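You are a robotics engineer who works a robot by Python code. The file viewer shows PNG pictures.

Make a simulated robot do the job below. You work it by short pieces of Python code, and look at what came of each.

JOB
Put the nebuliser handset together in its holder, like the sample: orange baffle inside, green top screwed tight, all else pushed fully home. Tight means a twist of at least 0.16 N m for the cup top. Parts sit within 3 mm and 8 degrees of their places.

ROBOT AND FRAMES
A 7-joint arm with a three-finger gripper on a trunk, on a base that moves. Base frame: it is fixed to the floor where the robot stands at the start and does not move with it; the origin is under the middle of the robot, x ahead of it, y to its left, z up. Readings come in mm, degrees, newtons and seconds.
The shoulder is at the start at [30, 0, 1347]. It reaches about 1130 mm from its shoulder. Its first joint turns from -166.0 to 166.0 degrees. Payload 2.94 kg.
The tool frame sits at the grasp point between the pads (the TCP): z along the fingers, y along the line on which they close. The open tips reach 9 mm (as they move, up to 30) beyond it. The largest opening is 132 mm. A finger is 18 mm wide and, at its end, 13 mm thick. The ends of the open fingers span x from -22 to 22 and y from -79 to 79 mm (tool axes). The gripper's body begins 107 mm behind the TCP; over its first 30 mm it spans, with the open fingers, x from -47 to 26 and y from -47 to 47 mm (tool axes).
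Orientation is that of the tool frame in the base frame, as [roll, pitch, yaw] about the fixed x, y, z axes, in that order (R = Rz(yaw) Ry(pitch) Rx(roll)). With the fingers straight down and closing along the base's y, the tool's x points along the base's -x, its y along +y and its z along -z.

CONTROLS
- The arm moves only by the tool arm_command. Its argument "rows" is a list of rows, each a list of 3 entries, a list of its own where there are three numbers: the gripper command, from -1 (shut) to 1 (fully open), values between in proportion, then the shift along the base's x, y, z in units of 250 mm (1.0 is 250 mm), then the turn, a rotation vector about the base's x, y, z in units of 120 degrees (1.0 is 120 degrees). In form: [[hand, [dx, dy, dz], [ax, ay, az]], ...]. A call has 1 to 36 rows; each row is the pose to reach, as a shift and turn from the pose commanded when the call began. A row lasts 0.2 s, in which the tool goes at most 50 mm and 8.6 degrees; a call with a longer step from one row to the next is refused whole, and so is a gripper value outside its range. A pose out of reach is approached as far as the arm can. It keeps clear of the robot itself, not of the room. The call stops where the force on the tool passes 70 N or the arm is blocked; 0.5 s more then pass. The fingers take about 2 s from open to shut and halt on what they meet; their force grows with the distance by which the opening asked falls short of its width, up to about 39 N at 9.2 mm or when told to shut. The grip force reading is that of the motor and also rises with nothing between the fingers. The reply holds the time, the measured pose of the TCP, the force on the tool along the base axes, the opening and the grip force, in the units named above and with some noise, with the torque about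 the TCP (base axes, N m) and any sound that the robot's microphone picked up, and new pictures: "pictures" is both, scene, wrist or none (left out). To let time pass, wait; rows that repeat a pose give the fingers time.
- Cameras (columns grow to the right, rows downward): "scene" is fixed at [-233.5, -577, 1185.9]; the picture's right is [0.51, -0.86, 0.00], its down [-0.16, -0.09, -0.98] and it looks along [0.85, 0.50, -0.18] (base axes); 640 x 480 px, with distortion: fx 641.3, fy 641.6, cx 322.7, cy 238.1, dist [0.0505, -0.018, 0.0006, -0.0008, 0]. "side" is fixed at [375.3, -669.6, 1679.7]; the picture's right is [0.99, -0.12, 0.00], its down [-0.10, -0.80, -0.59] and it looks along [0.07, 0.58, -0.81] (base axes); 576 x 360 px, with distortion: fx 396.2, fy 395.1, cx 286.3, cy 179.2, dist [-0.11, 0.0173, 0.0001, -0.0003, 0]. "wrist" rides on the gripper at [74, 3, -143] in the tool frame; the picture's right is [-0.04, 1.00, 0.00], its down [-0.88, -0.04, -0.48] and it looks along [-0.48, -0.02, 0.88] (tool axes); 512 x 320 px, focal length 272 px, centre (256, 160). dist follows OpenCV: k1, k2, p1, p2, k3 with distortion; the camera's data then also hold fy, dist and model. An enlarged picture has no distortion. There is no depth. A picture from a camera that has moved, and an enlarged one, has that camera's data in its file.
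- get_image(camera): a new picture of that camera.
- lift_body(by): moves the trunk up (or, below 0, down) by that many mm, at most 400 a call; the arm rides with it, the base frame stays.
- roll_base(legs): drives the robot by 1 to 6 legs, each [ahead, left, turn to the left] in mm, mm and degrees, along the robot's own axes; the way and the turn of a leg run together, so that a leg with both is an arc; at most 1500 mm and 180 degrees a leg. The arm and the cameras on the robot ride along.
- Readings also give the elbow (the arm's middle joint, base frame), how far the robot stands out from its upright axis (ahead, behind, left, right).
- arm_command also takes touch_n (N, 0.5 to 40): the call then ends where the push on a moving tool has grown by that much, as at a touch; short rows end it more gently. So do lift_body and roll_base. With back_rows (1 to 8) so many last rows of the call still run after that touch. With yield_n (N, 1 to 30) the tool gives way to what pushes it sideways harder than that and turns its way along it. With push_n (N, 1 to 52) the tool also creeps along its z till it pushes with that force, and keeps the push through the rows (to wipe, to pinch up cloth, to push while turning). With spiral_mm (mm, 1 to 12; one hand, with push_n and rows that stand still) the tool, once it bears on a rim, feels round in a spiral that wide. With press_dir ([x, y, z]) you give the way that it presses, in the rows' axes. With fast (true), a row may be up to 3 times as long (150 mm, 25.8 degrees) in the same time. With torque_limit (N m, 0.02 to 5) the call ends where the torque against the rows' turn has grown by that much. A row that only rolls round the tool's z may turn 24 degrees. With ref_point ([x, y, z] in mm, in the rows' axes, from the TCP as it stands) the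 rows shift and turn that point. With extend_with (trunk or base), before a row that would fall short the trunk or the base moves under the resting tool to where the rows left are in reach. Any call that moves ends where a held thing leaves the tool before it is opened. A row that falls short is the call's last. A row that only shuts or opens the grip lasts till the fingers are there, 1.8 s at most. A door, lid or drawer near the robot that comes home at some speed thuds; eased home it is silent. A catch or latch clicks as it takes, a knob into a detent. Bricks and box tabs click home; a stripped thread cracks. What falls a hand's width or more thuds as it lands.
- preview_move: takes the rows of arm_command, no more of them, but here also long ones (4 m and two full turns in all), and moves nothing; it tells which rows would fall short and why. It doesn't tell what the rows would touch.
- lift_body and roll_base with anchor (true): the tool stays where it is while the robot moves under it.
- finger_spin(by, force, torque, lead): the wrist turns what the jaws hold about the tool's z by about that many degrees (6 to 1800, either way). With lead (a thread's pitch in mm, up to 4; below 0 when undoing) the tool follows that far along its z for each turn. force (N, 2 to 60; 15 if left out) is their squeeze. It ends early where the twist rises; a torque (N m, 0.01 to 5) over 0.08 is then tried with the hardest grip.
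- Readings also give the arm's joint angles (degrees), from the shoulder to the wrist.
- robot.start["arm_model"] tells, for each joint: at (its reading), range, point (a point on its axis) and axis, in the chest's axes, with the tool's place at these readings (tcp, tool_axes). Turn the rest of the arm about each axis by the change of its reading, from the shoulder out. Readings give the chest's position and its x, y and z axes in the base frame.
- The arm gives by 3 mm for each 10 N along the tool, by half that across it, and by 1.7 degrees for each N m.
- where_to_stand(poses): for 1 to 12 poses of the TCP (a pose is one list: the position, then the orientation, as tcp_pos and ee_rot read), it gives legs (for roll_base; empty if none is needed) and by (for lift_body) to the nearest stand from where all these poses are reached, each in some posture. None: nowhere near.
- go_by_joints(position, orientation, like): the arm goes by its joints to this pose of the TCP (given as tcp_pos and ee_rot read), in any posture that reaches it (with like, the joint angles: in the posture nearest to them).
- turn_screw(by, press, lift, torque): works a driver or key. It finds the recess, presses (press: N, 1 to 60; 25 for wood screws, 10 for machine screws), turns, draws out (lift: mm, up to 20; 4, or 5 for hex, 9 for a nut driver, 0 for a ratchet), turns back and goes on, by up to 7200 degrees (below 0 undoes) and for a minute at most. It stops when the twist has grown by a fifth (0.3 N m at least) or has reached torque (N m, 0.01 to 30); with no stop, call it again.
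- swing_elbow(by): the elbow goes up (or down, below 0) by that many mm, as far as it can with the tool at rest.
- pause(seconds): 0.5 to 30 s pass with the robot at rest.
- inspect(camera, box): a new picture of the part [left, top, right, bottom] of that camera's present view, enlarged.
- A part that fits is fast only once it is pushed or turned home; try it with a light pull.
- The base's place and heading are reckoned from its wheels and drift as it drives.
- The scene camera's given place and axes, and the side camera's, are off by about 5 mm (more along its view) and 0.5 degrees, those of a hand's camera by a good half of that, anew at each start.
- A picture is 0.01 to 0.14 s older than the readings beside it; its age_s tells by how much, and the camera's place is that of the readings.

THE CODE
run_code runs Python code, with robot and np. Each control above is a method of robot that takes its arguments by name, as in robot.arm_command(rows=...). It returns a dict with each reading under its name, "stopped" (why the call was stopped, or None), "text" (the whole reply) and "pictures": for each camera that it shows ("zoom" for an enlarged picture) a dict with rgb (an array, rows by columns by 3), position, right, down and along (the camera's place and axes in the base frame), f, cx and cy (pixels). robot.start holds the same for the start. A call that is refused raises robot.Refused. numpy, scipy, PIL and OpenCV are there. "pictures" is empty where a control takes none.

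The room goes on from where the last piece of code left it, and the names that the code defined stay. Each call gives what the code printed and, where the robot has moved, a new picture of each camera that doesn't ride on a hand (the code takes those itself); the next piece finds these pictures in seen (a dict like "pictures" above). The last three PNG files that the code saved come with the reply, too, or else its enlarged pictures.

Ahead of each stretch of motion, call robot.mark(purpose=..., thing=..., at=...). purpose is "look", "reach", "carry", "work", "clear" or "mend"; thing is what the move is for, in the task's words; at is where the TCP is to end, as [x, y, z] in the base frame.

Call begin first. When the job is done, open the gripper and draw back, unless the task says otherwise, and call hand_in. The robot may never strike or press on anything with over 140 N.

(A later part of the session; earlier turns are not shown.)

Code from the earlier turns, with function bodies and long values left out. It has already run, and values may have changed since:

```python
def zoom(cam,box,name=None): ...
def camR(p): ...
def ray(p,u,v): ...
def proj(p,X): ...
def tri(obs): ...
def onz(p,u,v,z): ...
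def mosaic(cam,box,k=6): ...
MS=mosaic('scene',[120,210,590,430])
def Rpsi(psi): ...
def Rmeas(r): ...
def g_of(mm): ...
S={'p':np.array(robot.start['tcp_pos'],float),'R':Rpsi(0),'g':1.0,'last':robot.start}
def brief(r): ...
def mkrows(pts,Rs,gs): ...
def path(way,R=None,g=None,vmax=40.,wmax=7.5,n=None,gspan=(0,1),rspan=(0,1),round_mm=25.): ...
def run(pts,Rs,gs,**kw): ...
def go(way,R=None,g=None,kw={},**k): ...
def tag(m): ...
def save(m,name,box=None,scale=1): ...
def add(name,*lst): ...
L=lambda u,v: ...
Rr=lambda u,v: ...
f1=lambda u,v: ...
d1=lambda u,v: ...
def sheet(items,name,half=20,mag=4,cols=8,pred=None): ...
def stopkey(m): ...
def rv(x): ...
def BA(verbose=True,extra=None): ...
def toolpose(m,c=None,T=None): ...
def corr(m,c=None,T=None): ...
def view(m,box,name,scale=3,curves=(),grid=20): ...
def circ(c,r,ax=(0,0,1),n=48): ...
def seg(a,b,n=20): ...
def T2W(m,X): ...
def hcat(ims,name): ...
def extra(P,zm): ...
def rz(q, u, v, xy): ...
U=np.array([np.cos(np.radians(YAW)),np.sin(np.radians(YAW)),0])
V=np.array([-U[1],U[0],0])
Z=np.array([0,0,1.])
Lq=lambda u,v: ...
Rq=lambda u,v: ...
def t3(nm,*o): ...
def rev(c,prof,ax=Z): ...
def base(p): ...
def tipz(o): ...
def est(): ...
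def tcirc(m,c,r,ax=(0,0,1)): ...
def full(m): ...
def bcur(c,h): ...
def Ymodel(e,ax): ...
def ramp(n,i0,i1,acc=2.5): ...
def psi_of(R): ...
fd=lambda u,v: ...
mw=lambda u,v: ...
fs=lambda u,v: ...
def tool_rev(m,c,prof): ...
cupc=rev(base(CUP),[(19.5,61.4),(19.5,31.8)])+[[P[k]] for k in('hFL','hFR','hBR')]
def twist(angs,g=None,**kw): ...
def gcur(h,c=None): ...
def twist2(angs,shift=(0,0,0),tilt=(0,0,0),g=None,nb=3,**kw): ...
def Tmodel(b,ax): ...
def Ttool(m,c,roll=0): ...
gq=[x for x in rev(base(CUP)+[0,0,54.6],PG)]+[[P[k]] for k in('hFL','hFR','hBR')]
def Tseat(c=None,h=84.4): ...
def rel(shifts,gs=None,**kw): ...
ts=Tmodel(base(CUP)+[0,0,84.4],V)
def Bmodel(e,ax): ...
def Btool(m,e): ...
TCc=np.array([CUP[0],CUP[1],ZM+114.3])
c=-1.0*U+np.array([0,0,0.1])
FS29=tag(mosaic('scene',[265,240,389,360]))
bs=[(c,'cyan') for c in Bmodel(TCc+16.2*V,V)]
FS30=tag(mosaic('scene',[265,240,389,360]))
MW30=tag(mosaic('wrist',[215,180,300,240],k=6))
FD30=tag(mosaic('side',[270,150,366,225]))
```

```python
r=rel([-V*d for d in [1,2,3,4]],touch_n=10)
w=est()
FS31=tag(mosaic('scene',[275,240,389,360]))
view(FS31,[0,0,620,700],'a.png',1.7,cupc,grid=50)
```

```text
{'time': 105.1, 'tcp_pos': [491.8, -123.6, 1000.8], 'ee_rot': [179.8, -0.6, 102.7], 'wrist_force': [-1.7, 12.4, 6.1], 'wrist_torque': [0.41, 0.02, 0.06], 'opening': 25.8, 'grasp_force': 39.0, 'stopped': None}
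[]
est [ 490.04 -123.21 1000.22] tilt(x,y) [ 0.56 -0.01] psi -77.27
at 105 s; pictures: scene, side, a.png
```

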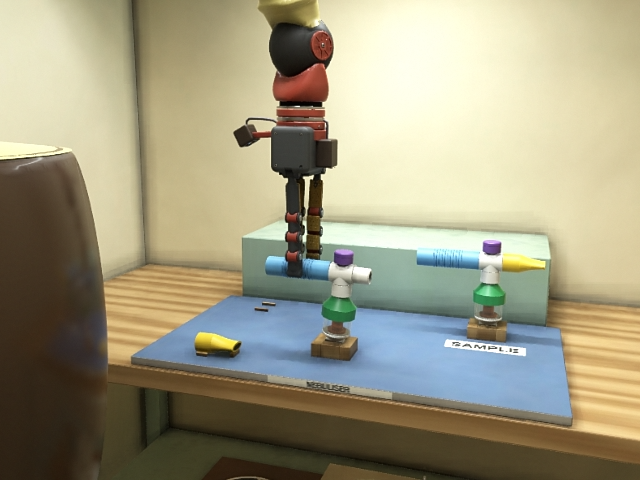

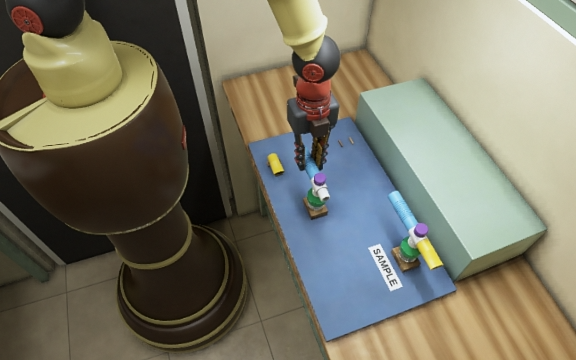

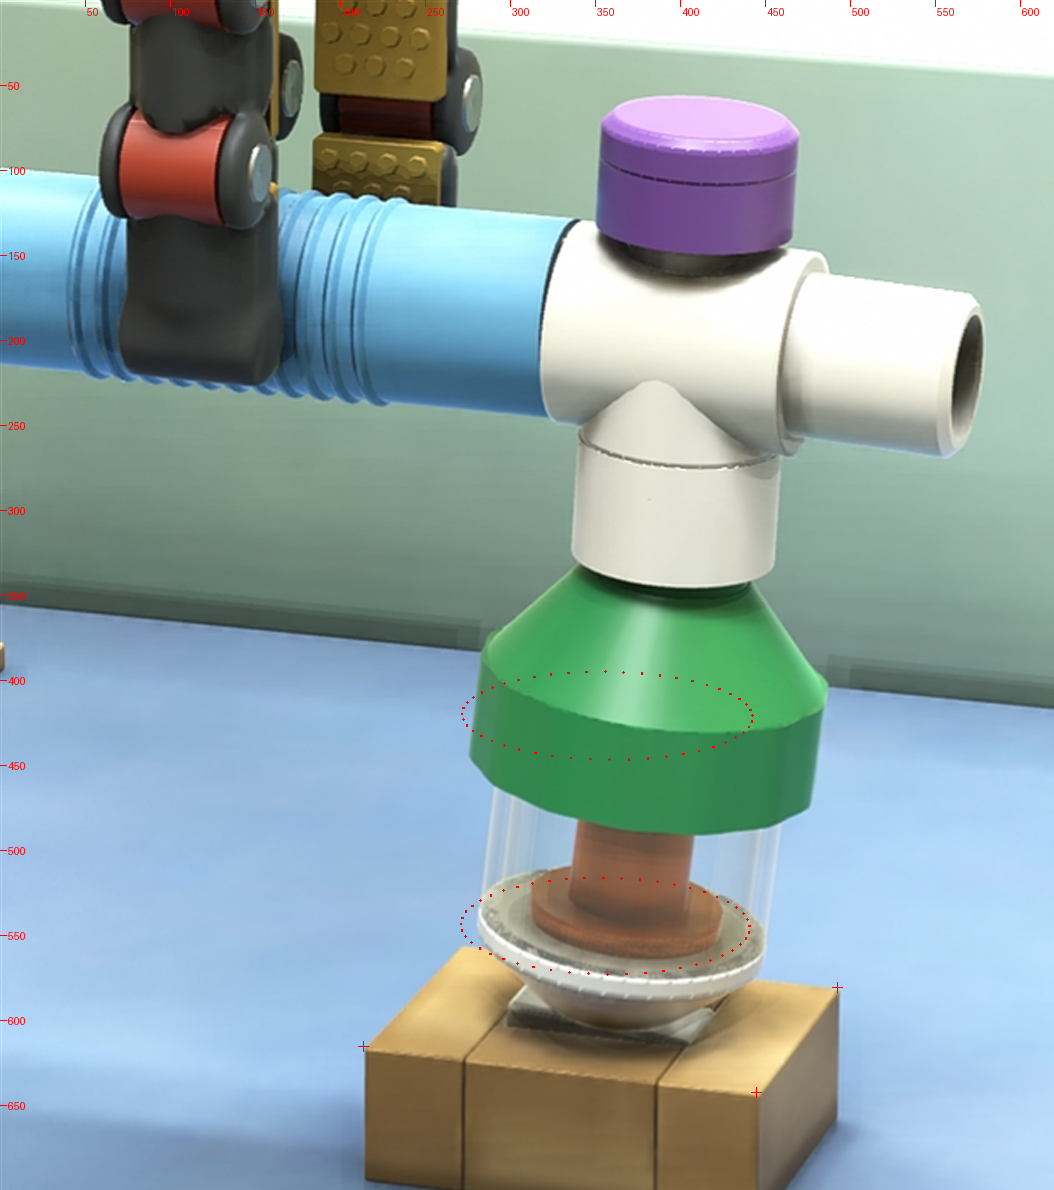

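```python
r=rel([-V*d for d in [0.9,1.8,2.7,3.6]],touch_n=9)
w=est()
FS32=tag(mosaic('scene',[275,240,389,360]))
view(FS32,[0,0,620,700],'a.png',1.7,cupc,grid=50)
```

```text
{'time': 106.1, 'tcp_pos': [491.3, -123.6, 1000.4], 'ee_rot': [-180.0, -0.9, 102.6], 'wrist_force': [-3.9, 17.2, 9.4], 'wrist_torque': [0.47, 0.17, -0.01], 'opening': 25.8, 'grasp_force': 39.1, 'stopped': None}
[]
est [ 490.   -124.6  1000.78] tilt(x,y) [0.81 0.26] psi -77.35
at 106 s; pictures: scene, side, a.png
```

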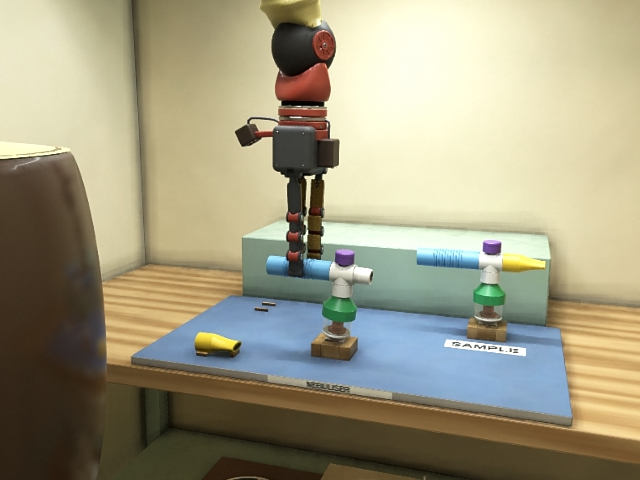

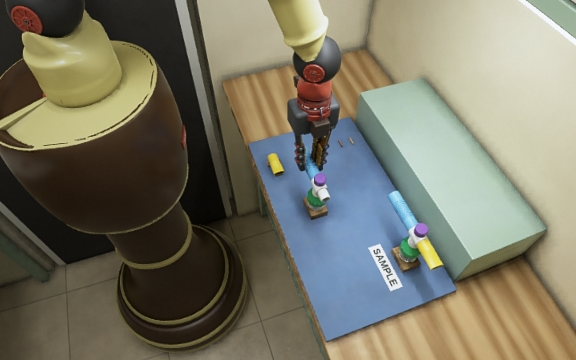

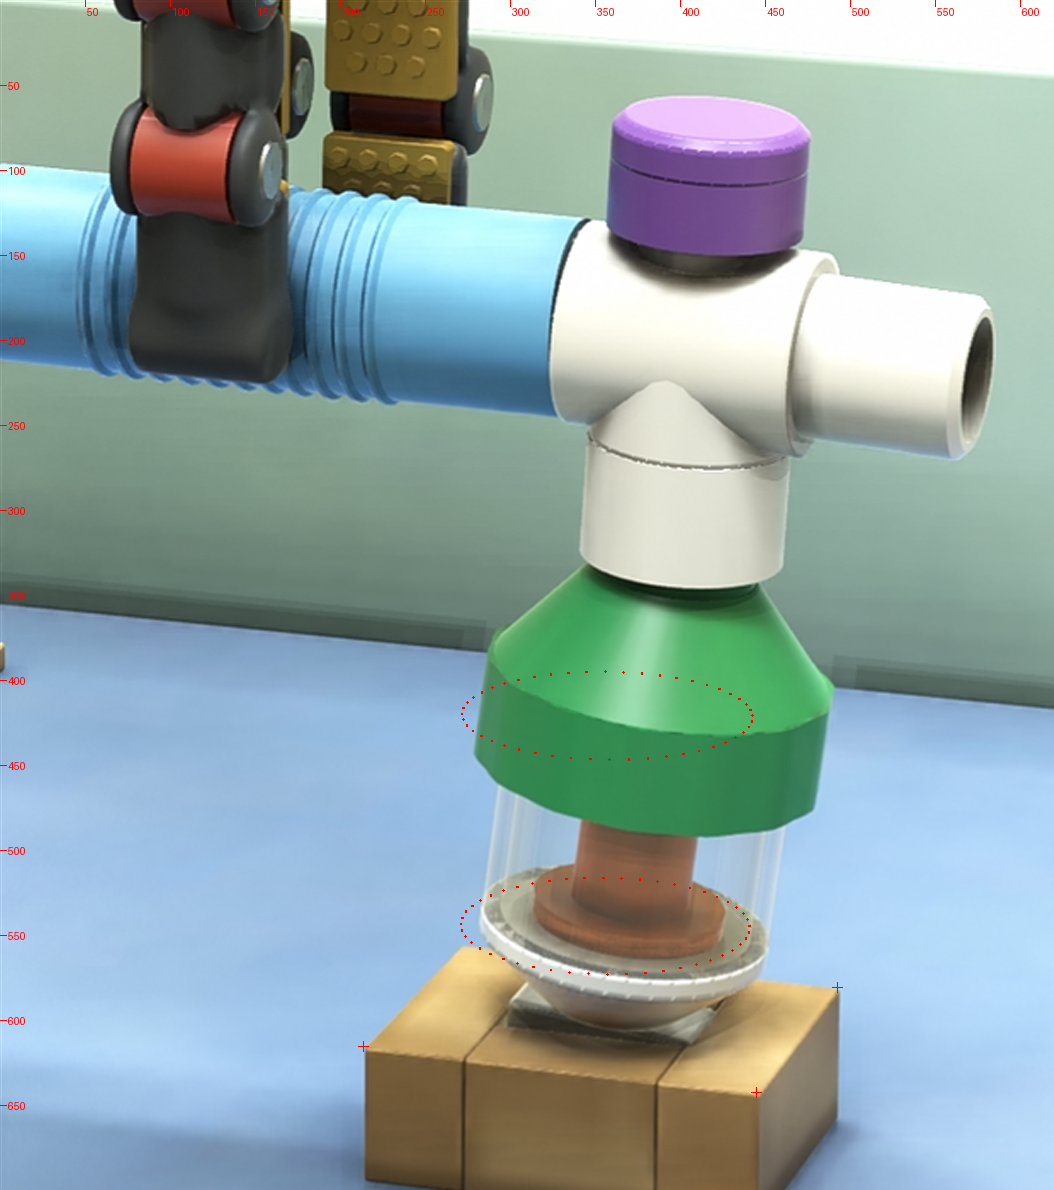

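```python
def rel2(shifts,rots,gs=None,**kw):
    gs=[S['g']]*len(shifts) if gs is None else gs
    r=robot.arm_command(rows=[[float(g),[float(x)/250 for x in s],[float(x)/120 for x in a]] for s,a,g in zip(shifts,rots,gs)],**kw)
    S['last']=r;S['g']=gs[-1];brief(r);print([l for l in r['text'].split('\n') if l.startswith(('heard','mean','stopped','the ','since'))]);return r
arm=61.2*V+23.5*Z
sh=[];ro=[]
for f in (0.2,0.4,0.6,0.8,1.0):
    a=U*4.0*f;sh.append(rv(a).apply(arm)-arm+f*(-1.2*V+1.3*Z));ro.append(a)
r=rel2(sh,ro)
w=est()
FS33=tag(mosaic('scene',[275,240,389,360]))
view(FS33,[0,0,620,700],'a.png',1.7,cupc,grid=50)
```

```text
{'time': 107.4, 'tcp_pos': [490.1, -128.7, 1004.8], 'ee_rot': [179.9, -4.8, 102.7], 'wrist_force': [-3.4, 16.9, 6.0], 'wrist_torque': [0.54, 0.1, -0.01], 'opening': 25.8, 'grasp_force': 39.2, 'stopped': None}
[]
est [ 490.12 -128.9  1004.11] tilt(x,y) [4.67 1.06] psi -77.29
at 107 s; pictures: scene, side, a.png
```

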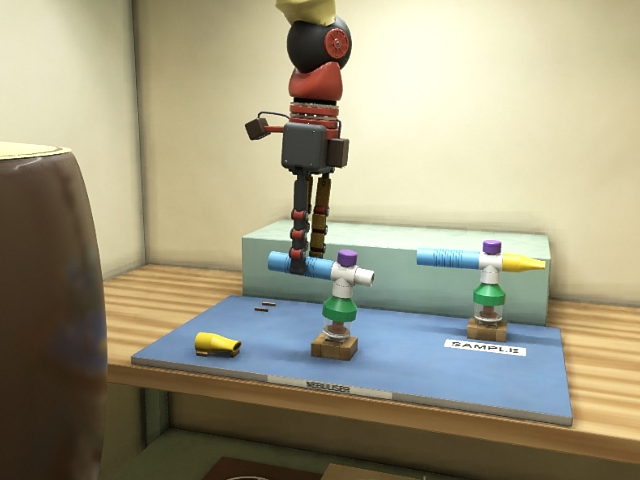

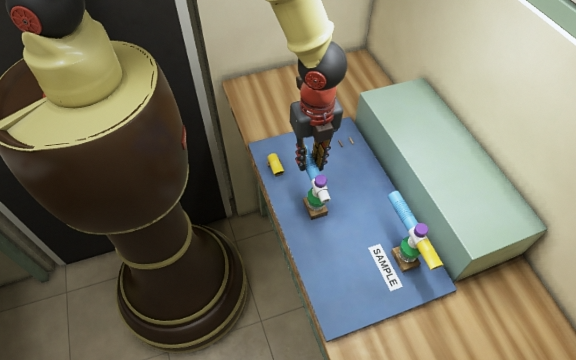

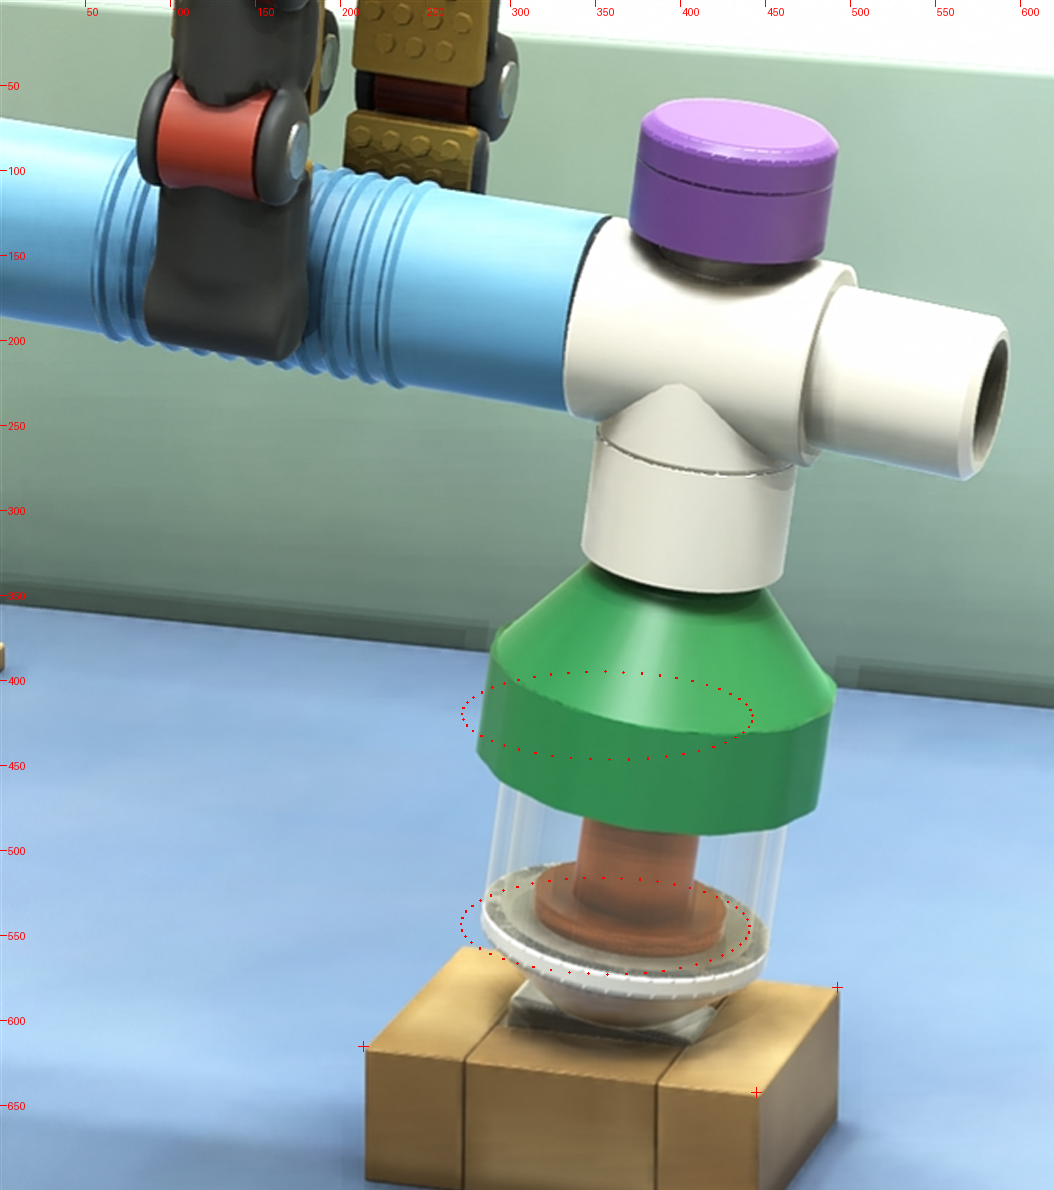

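```python
sh=[];ro=[]
for f in (0.1,0.3,0.55,0.8,1.0):
    sh.append(f*(23.1*V-5.5*Z));ro.append(-U*4.0*f)
for d in (3,5.5,8):
    sh.append((23.1+d)*V-5.5*Z);ro.append(-U*4.0)
sh+=[sh[-1]]*2;ro+=[ro[-1]]*2
r=rel2(sh,ro)
w=est()
FS34=tag(mosaic('scene',[265,240,379,360]))
view(FS34,[0,0,620,700],'a.png',1.7,cupc+ts,grid=50)
```

```text
{'time': 109.5, 'tcp_pos': [487.2, -103.4, 998.9], 'ee_rot': [-179.9, 0.1, 102.4], 'wrist_force': [-1.1, -0.1, 0.4], 'wrist_torque': [0.05, 0.02, -0.01], 'opening': 25.8, 'grasp_force': 38.4, 'stopped': None}
['mean force: [0.5, 0.1, -0.51]']
est [ 486.54 -104.13  998.37] tilt(x,y) [-0.15  0.01] psi -77.55
at 110 s; pictures: scene, side, a.png
```

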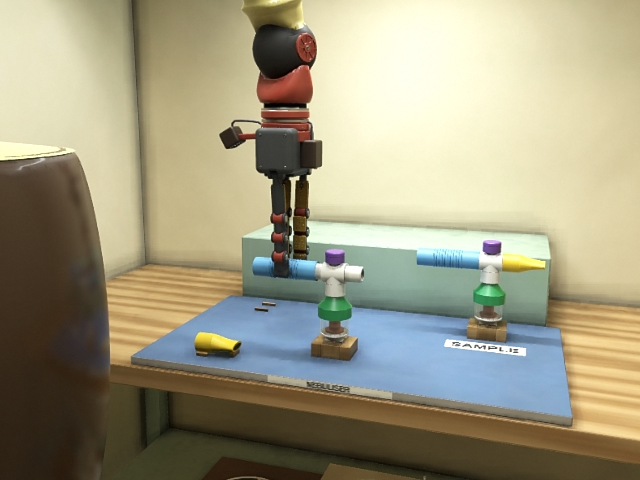

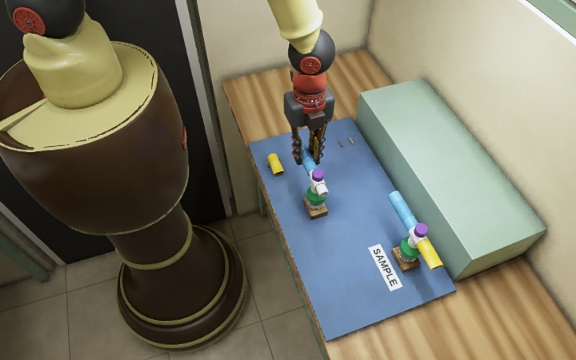

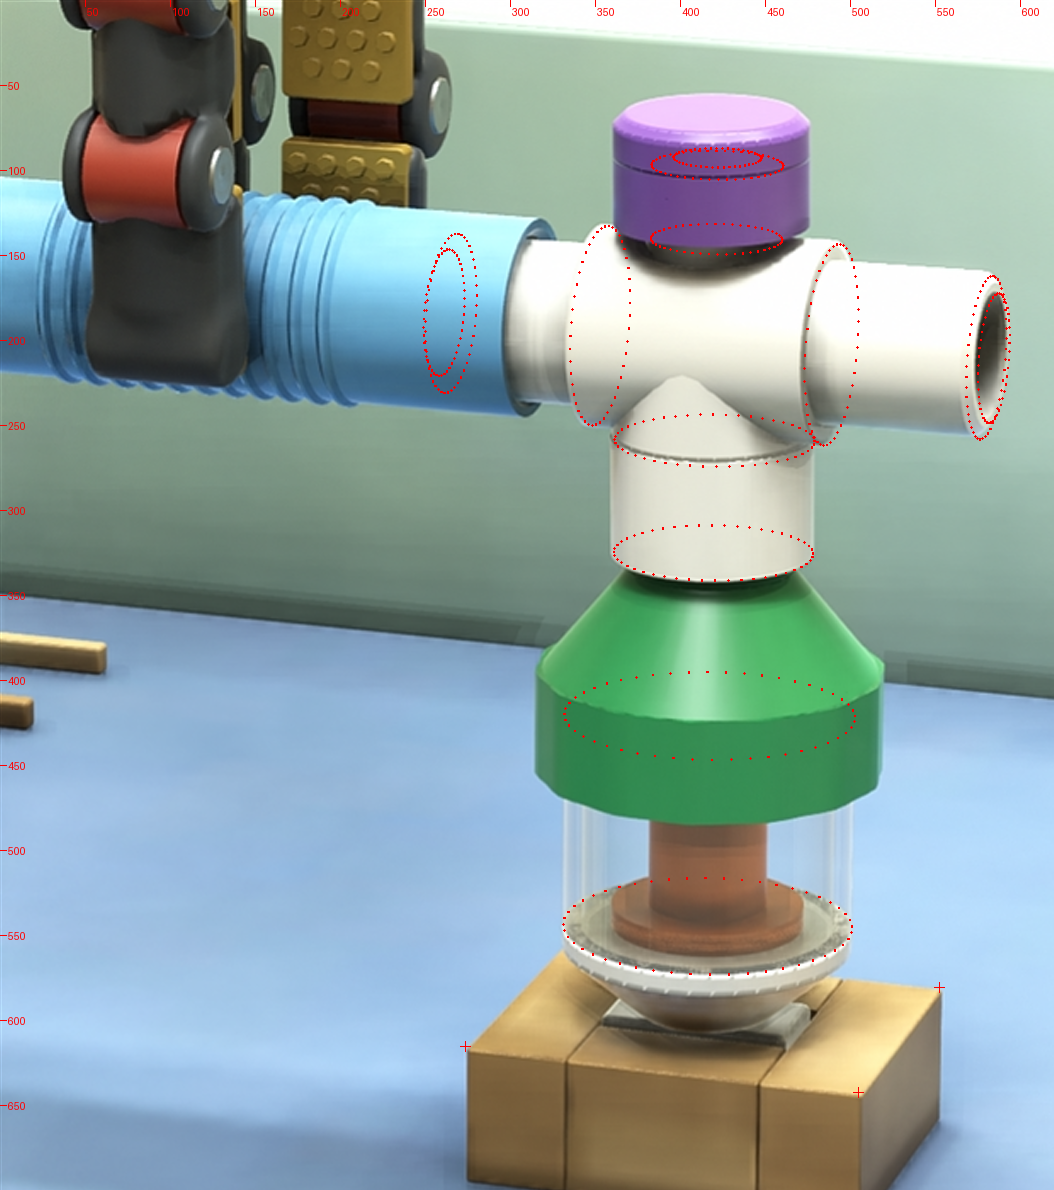

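```python
robot.mark(purpose='mend',thing='blue tube',at=list(TCc+88*V+[0,0,22]))
r=rel([V*d for d in (3,8,13,17,19)])
w=est()
MW35=tag(mosaic('wrist',[215,170,300,250],k=6))
FS35=tag(mosaic('scene',[265,240,379,360]))
hb=Btool(MW35,[-45,0,22.6])
view(FS35,[100,0,620,700],'a.png',1.7,cupc+ts+gq,grid=50)
hcat([view(MW35,full(MW35),None,1.6,ts+hb,grid=100),view(FS35,[170,90,400,280],None,4,ts+hb,grid=50)],'b.png')
```

```text
{'time': 110.8, 'tcp_pos': [482.4, -85.2, 997.3], 'ee_rot': [-179.9, 0.2, 102.4], 'wrist_force': [-0.1, -0.1, -0.2], 'wrist_torque': [-0.01, -0.01, 0.0], 'opening': 25.8, 'grasp_force': 39.0, 'stopped': None}
[]
est [481.64 -85.77 997.34] tilt(x,y) [-0.26  0.01] psi -77.55
at 111 s; pictures: scene, side, a.png, b.png
```

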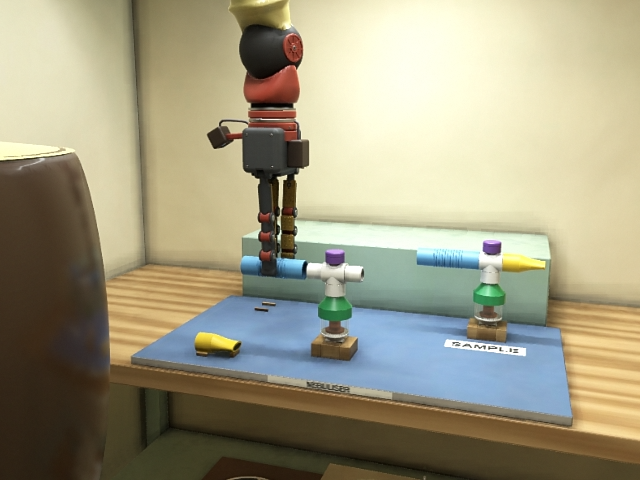

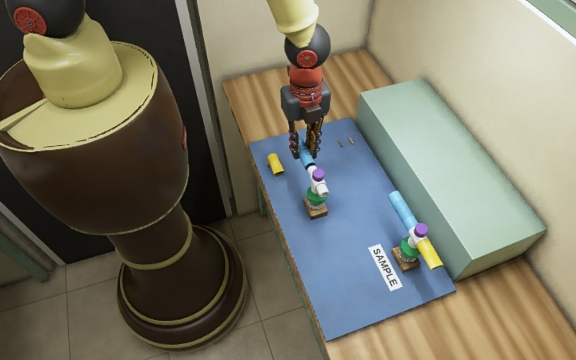

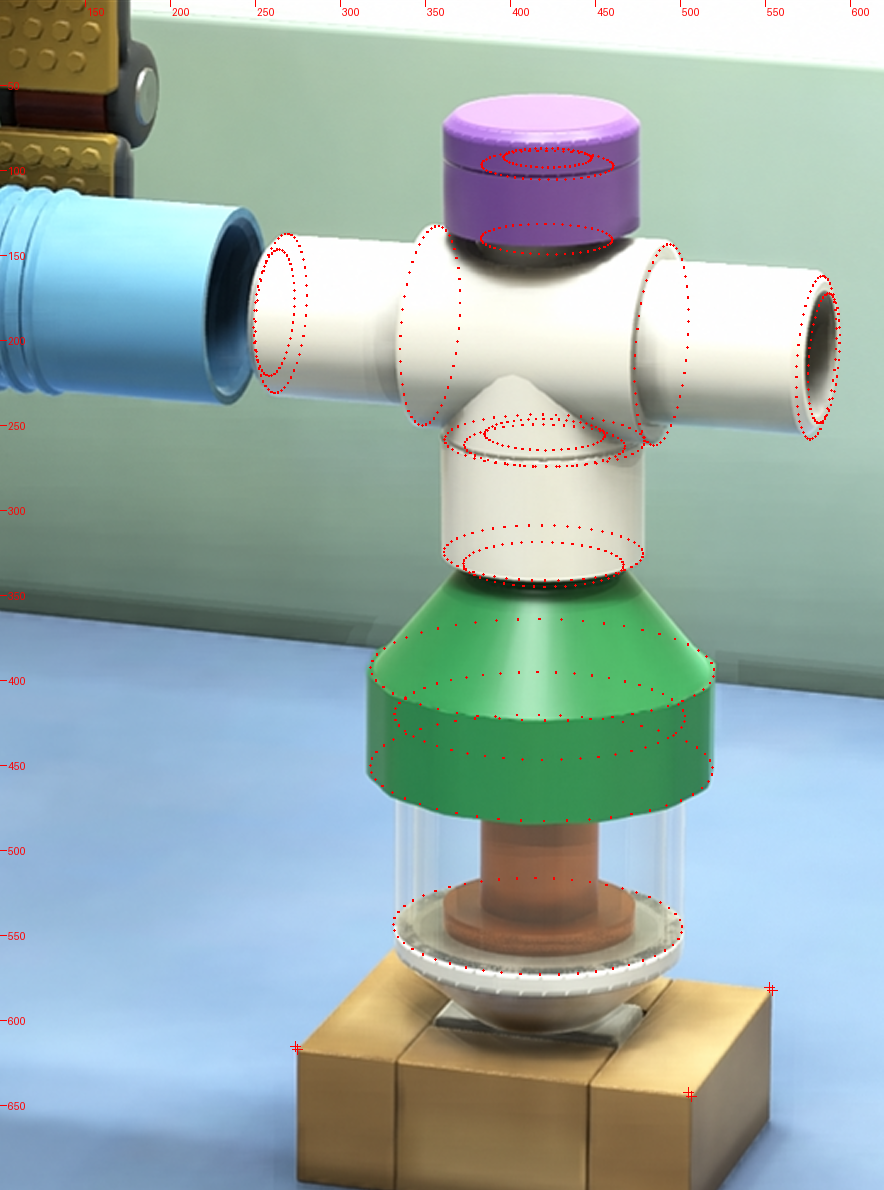

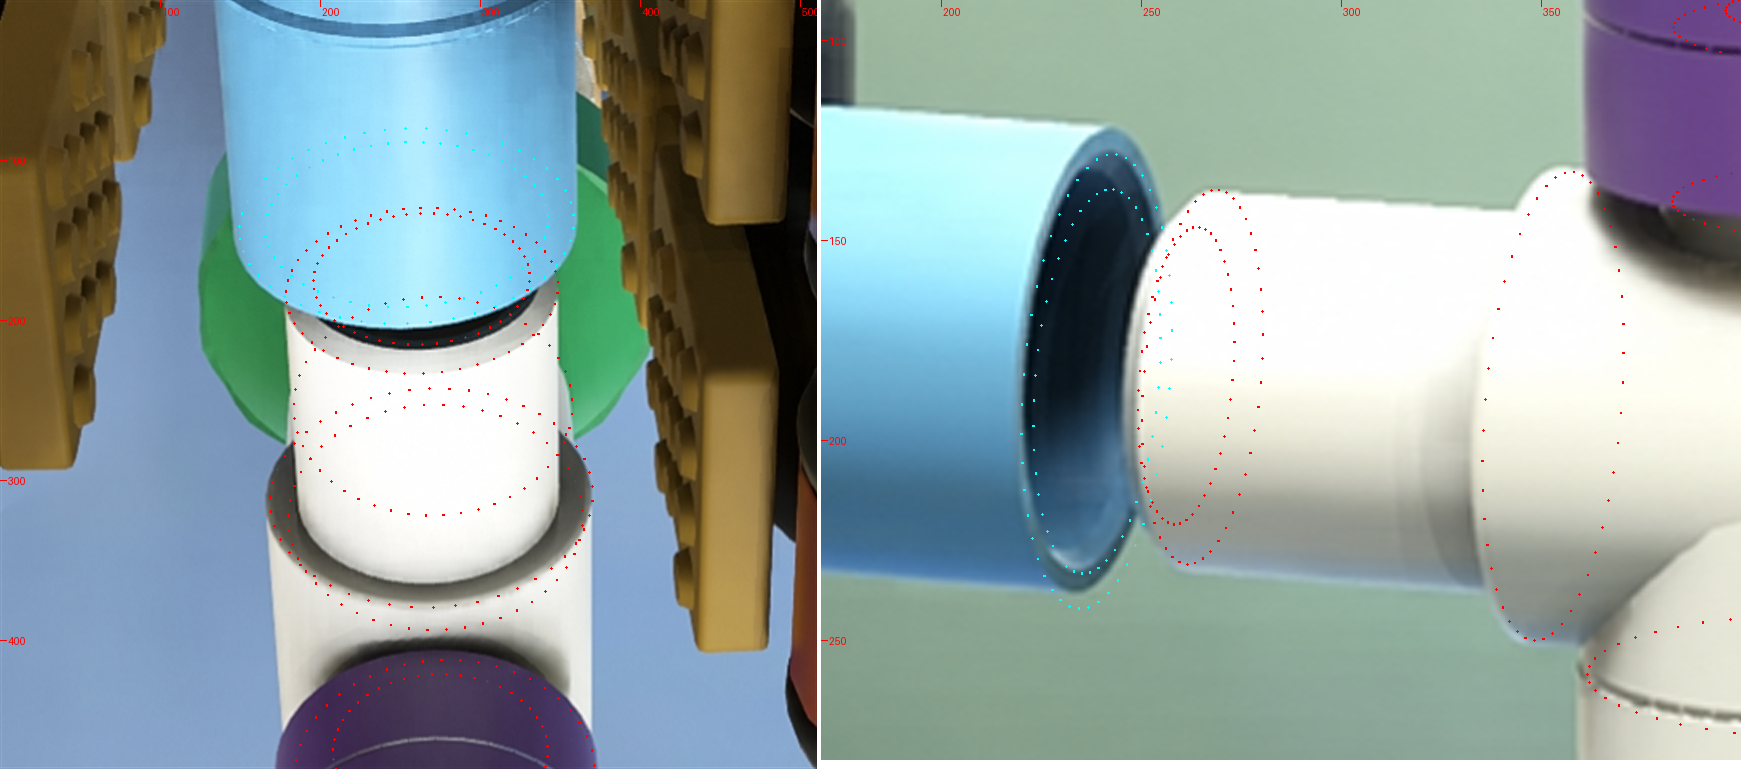

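```python
robot.mark(purpose='work',thing='blue tube',at=list(TCc+61.3*V+[0,0,21.5]))
c=1.0*U+np.array([0,0,-1.6])
ds=[0.5,3,6,10,14,18,22,26,30,33,36,38.5,41,43]
r=rel([c-V*d for d in ds],touch_n=22)
w=est()
FS36=tag(mosaic('scene',[275,240,389,360]))
view(FS36,[0,0,620,700],'a.png',1.7,cupc,grid=50)
```

```text
{'time': 114.1, 'tcp_pos': [491.8, -121.0, 999.1], 'ee_rot': [-179.9, -0.4, 102.6], 'wrist_force': [-3.3, 12.9, 9.7], 'wrist_torque': [0.44, 0.09, -0.01], 'opening': 25.8, 'grasp_force': 38.7, 'stopped': None}
[]
est [ 490.9  -121.55  999.03] tilt(x,y) [0.42 0.25] psi -77.37
at 114 s; pictures: scene, side, a.png
```

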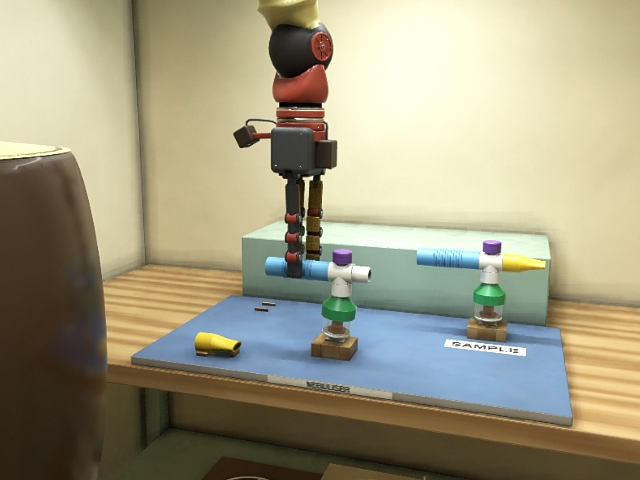

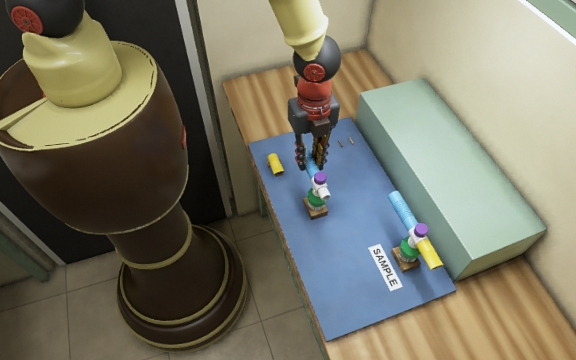

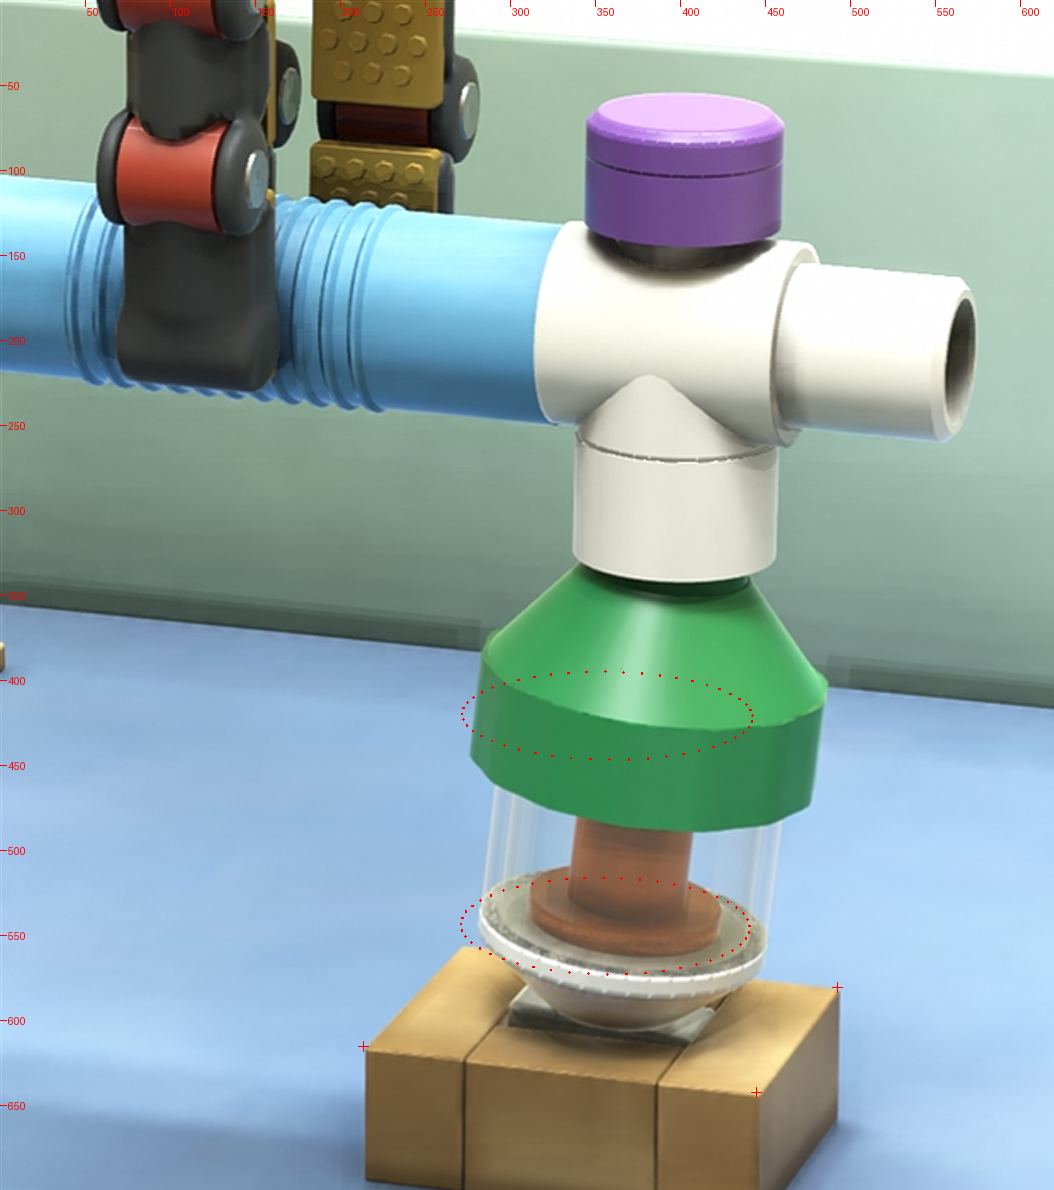

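```python
print(S['last']['text']);print([k for k in S['last']])
MW36=tag(mosaic('wrist',[215,180,300,240],k=6))
FD36=tag(mosaic('side',[270,150,366,225]))
hcat([view(FS36,[280,100,500,380],None,3.2),view(MS,[2110,215,2330,495],None,3.2)],'a.png')
hcat([view(MW36,full(MW36),None,1.6,grid=100),view(FD36,[170,50,420,420],None,2.6,cupc,grid=50)],'b.png')
```

```text
time: 114.1
tcp_pos: [491.8, -121.0, 999.1]
ee_rot: [-179.9, -0.4, 102.6]
wrist_force: [-3.3, 12.9, 9.7]
wrist_torque: [0.44, 0.09, -0.01]
opening: 25.8
grasp_force: 38.7
joint angles: [15.4, 18.0, 41.8, 98.3, 1.4, 22.1, 60.7]
elbow: [304.1, -75.3, 1637.3]
joints allow a turn about the tool's z of: [110.0, -230.0]
trunk travel left (down, up): [-411.0, 129.0]
robot x, y, heading: [2.2, -3.2, 0.1]
stands out: [553.0, 270.0, 273.0, 270.0]
chest position: [3.4, 2.8, 1346.8]
chest axes: [[1.0, 0.0003, -0.0031], [-0.0003, 1.0, -0.0024], [0.0031, 0.0024, 1.0]]
['stopped', 'text', 'time', 'tcp_pos', 'ee_rot', 'wrist_force', 'wrist_torque', 'opening', 'grasp_force', 'joint angles', 'elbow', "joints allow a turn about the tool's z of", 'trunk travel left (down, up)', 'robot x, y, heading', 'stands out', 'chest position', 'chest axes', 'pictures']
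at 114 s; pictures: a.png, b.png
```

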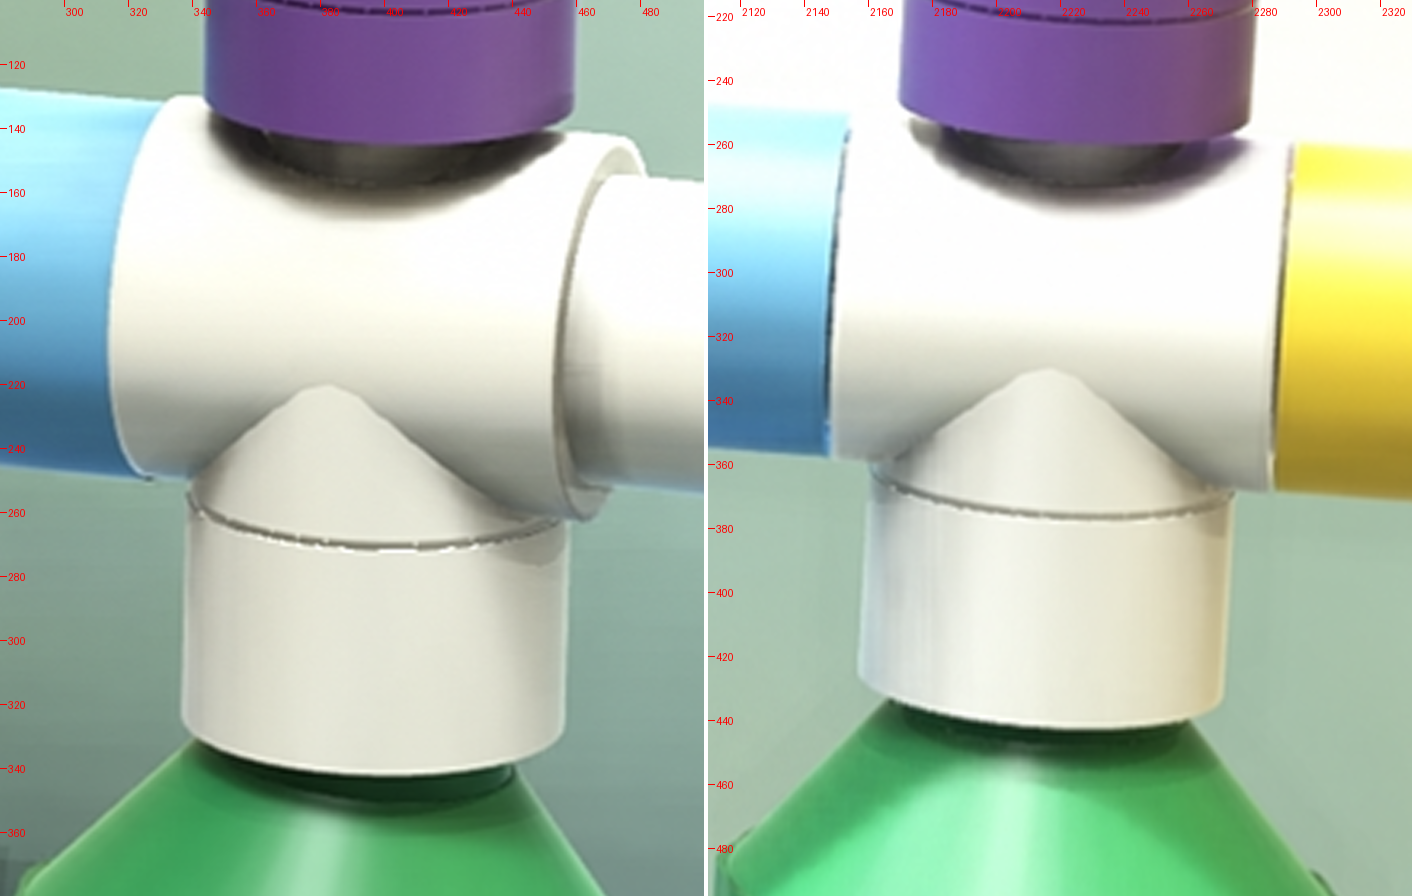

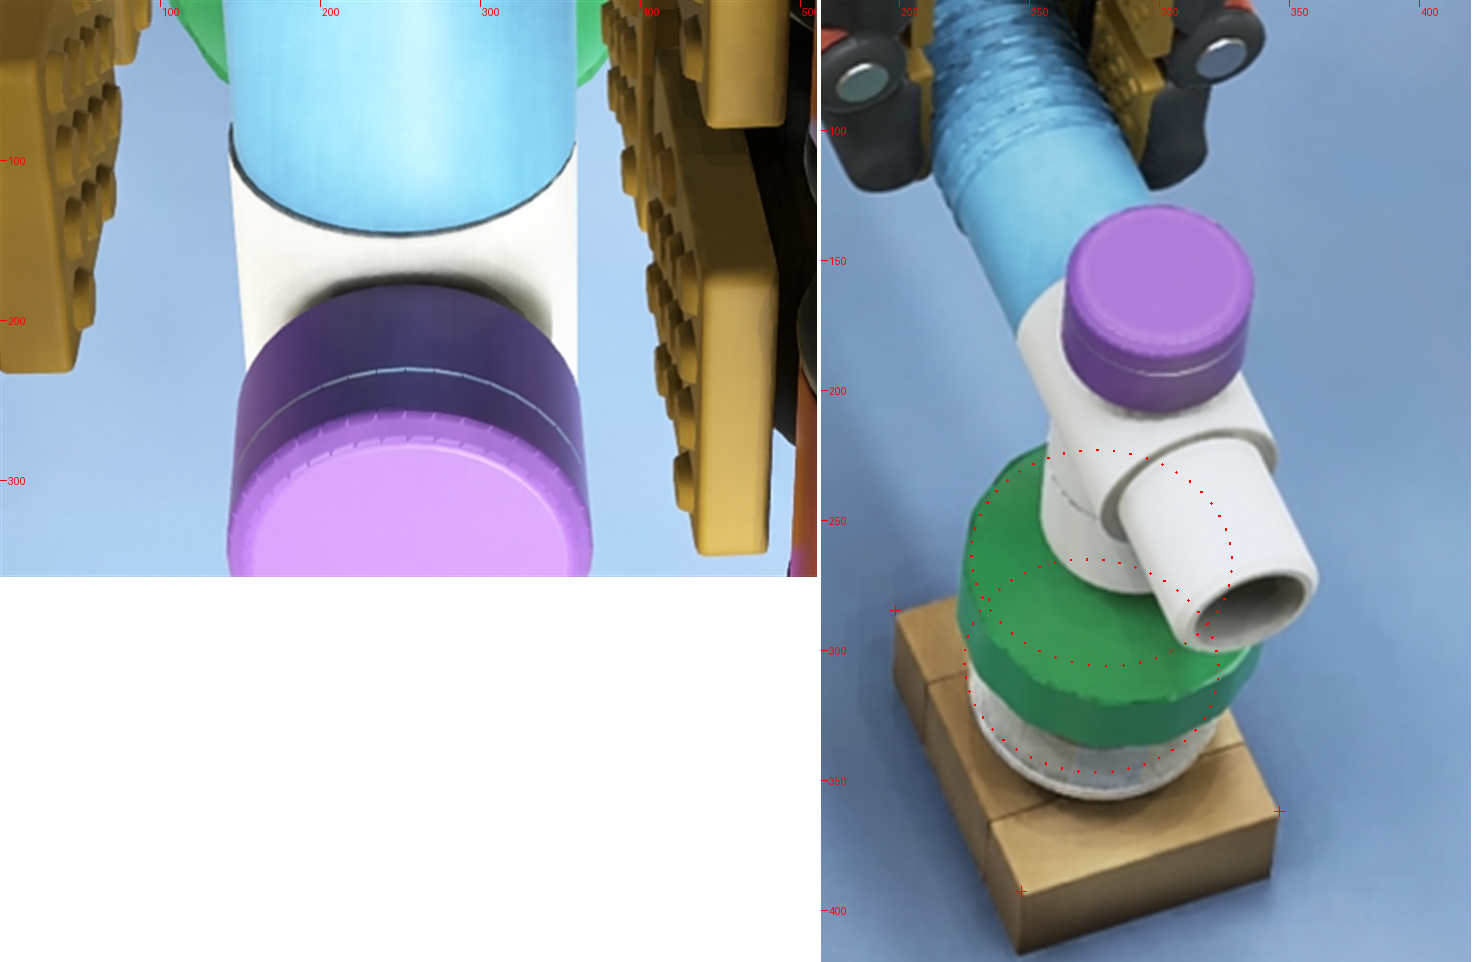

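```python
r=rel([V*d for d in (2,6,10,14,17,20,22,24,24,24)])
w=est()
FS37=tag(mosaic('scene',[265,240,379,360]))
view(FS37,[0,0,620,700],'a.png',1.7,cupc+ts,grid=50)
```

```text
{'time': 116.2, 'tcp_pos': [487.4, -105.8, 997.1], 'ee_rot': [-180.0, 0.4, 102.4], 'wrist_force': [1.3, -3.1, -1.2], 'wrist_torque': [-0.11, -0.03, 0.0], 'opening': 25.8, 'grasp_force': 38.8, 'stopped': None}
['mean force: [0.24, -2.59, -1.35]']
est [ 487.01 -105.29  996.84] tilt(x,y) [-0.39 -0.1 ] psi -77.56
at 116 s; pictures: scene, side, a.png
```

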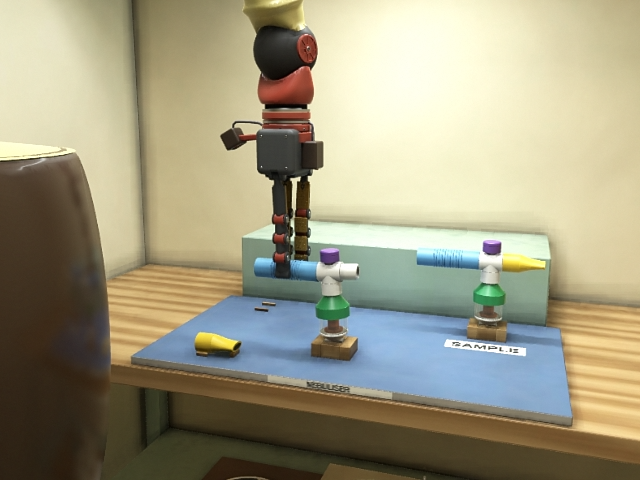

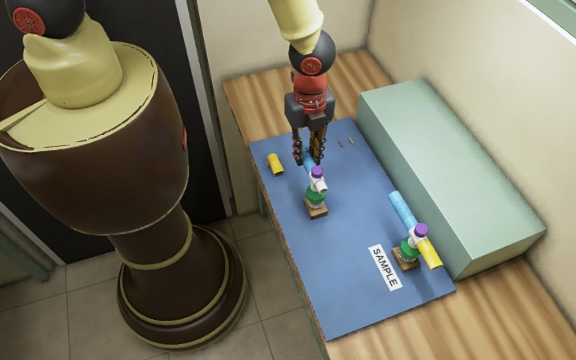

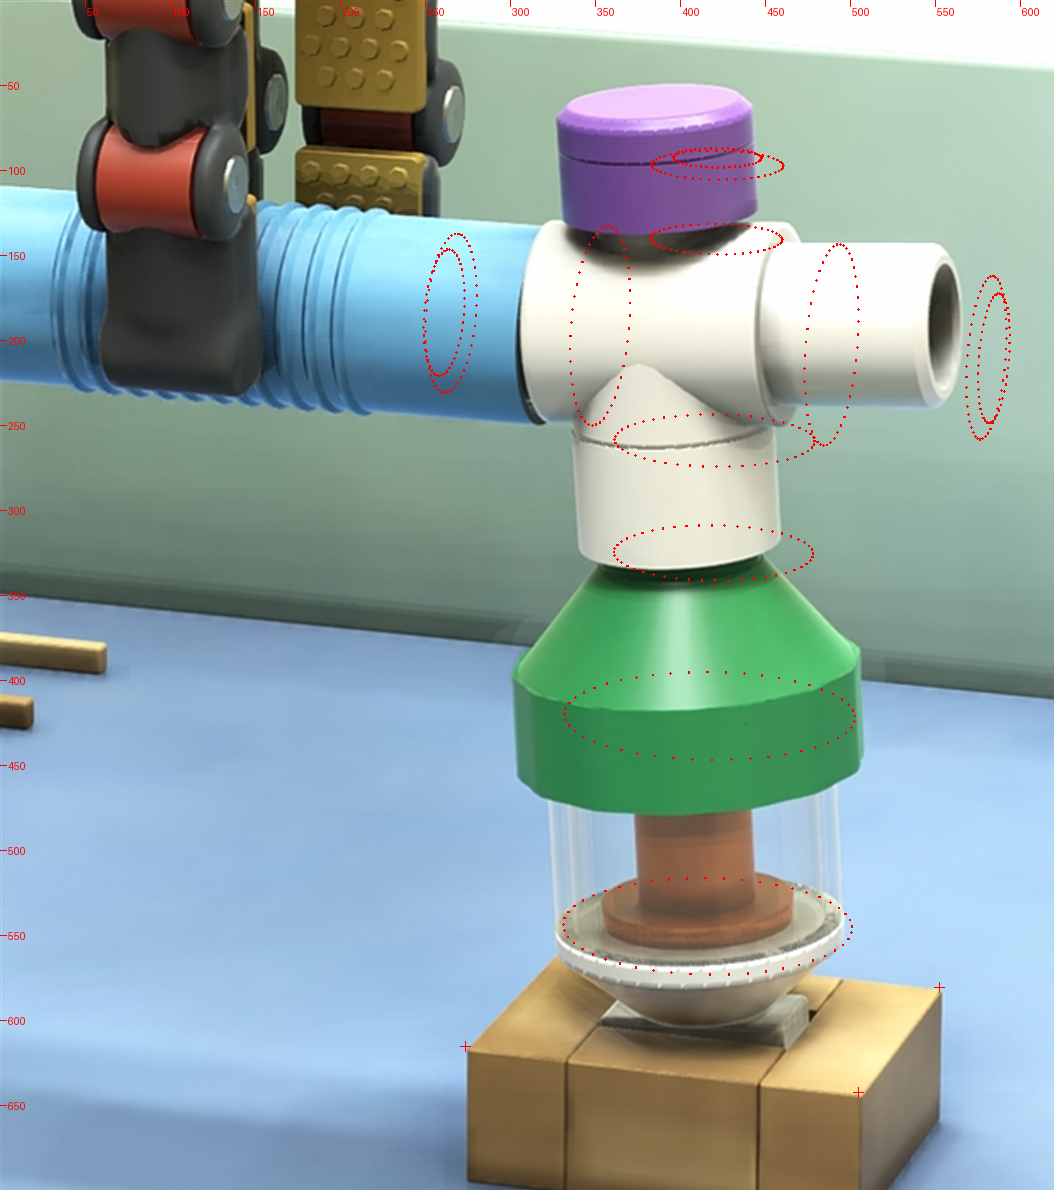

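```python
c=np.array([0,0,-0.5])
r=rel([c*f-V*7.5*f for f in (0.3,0.7,1,1,1)])
w=est()
FS38=tag(mosaic('scene',[265,240,379,360]))
view(FS38,[0,0,620,700],'a.png',1.7,cupc+ts,grid=50)
```

```text
{'time': 117.6, 'tcp_pos': [490.2, -111.4, 997.8], 'ee_rot': [-180.0, 0.2, 102.5], 'wrist_force': [-0.7, 0.4, 3.3], 'wrist_torque': [-0.2, -0.04, -0.02], 'opening': 25.8, 'grasp_force': 39.1, 'stopped': None}
['mean force: [-0.06, -0.05, 3.05]']
est [ 489.51 -112.23  997.39] tilt(x,y) [-0.2   0.04] psi -77.45
at 118 s; pictures: scene, side, a.png
```

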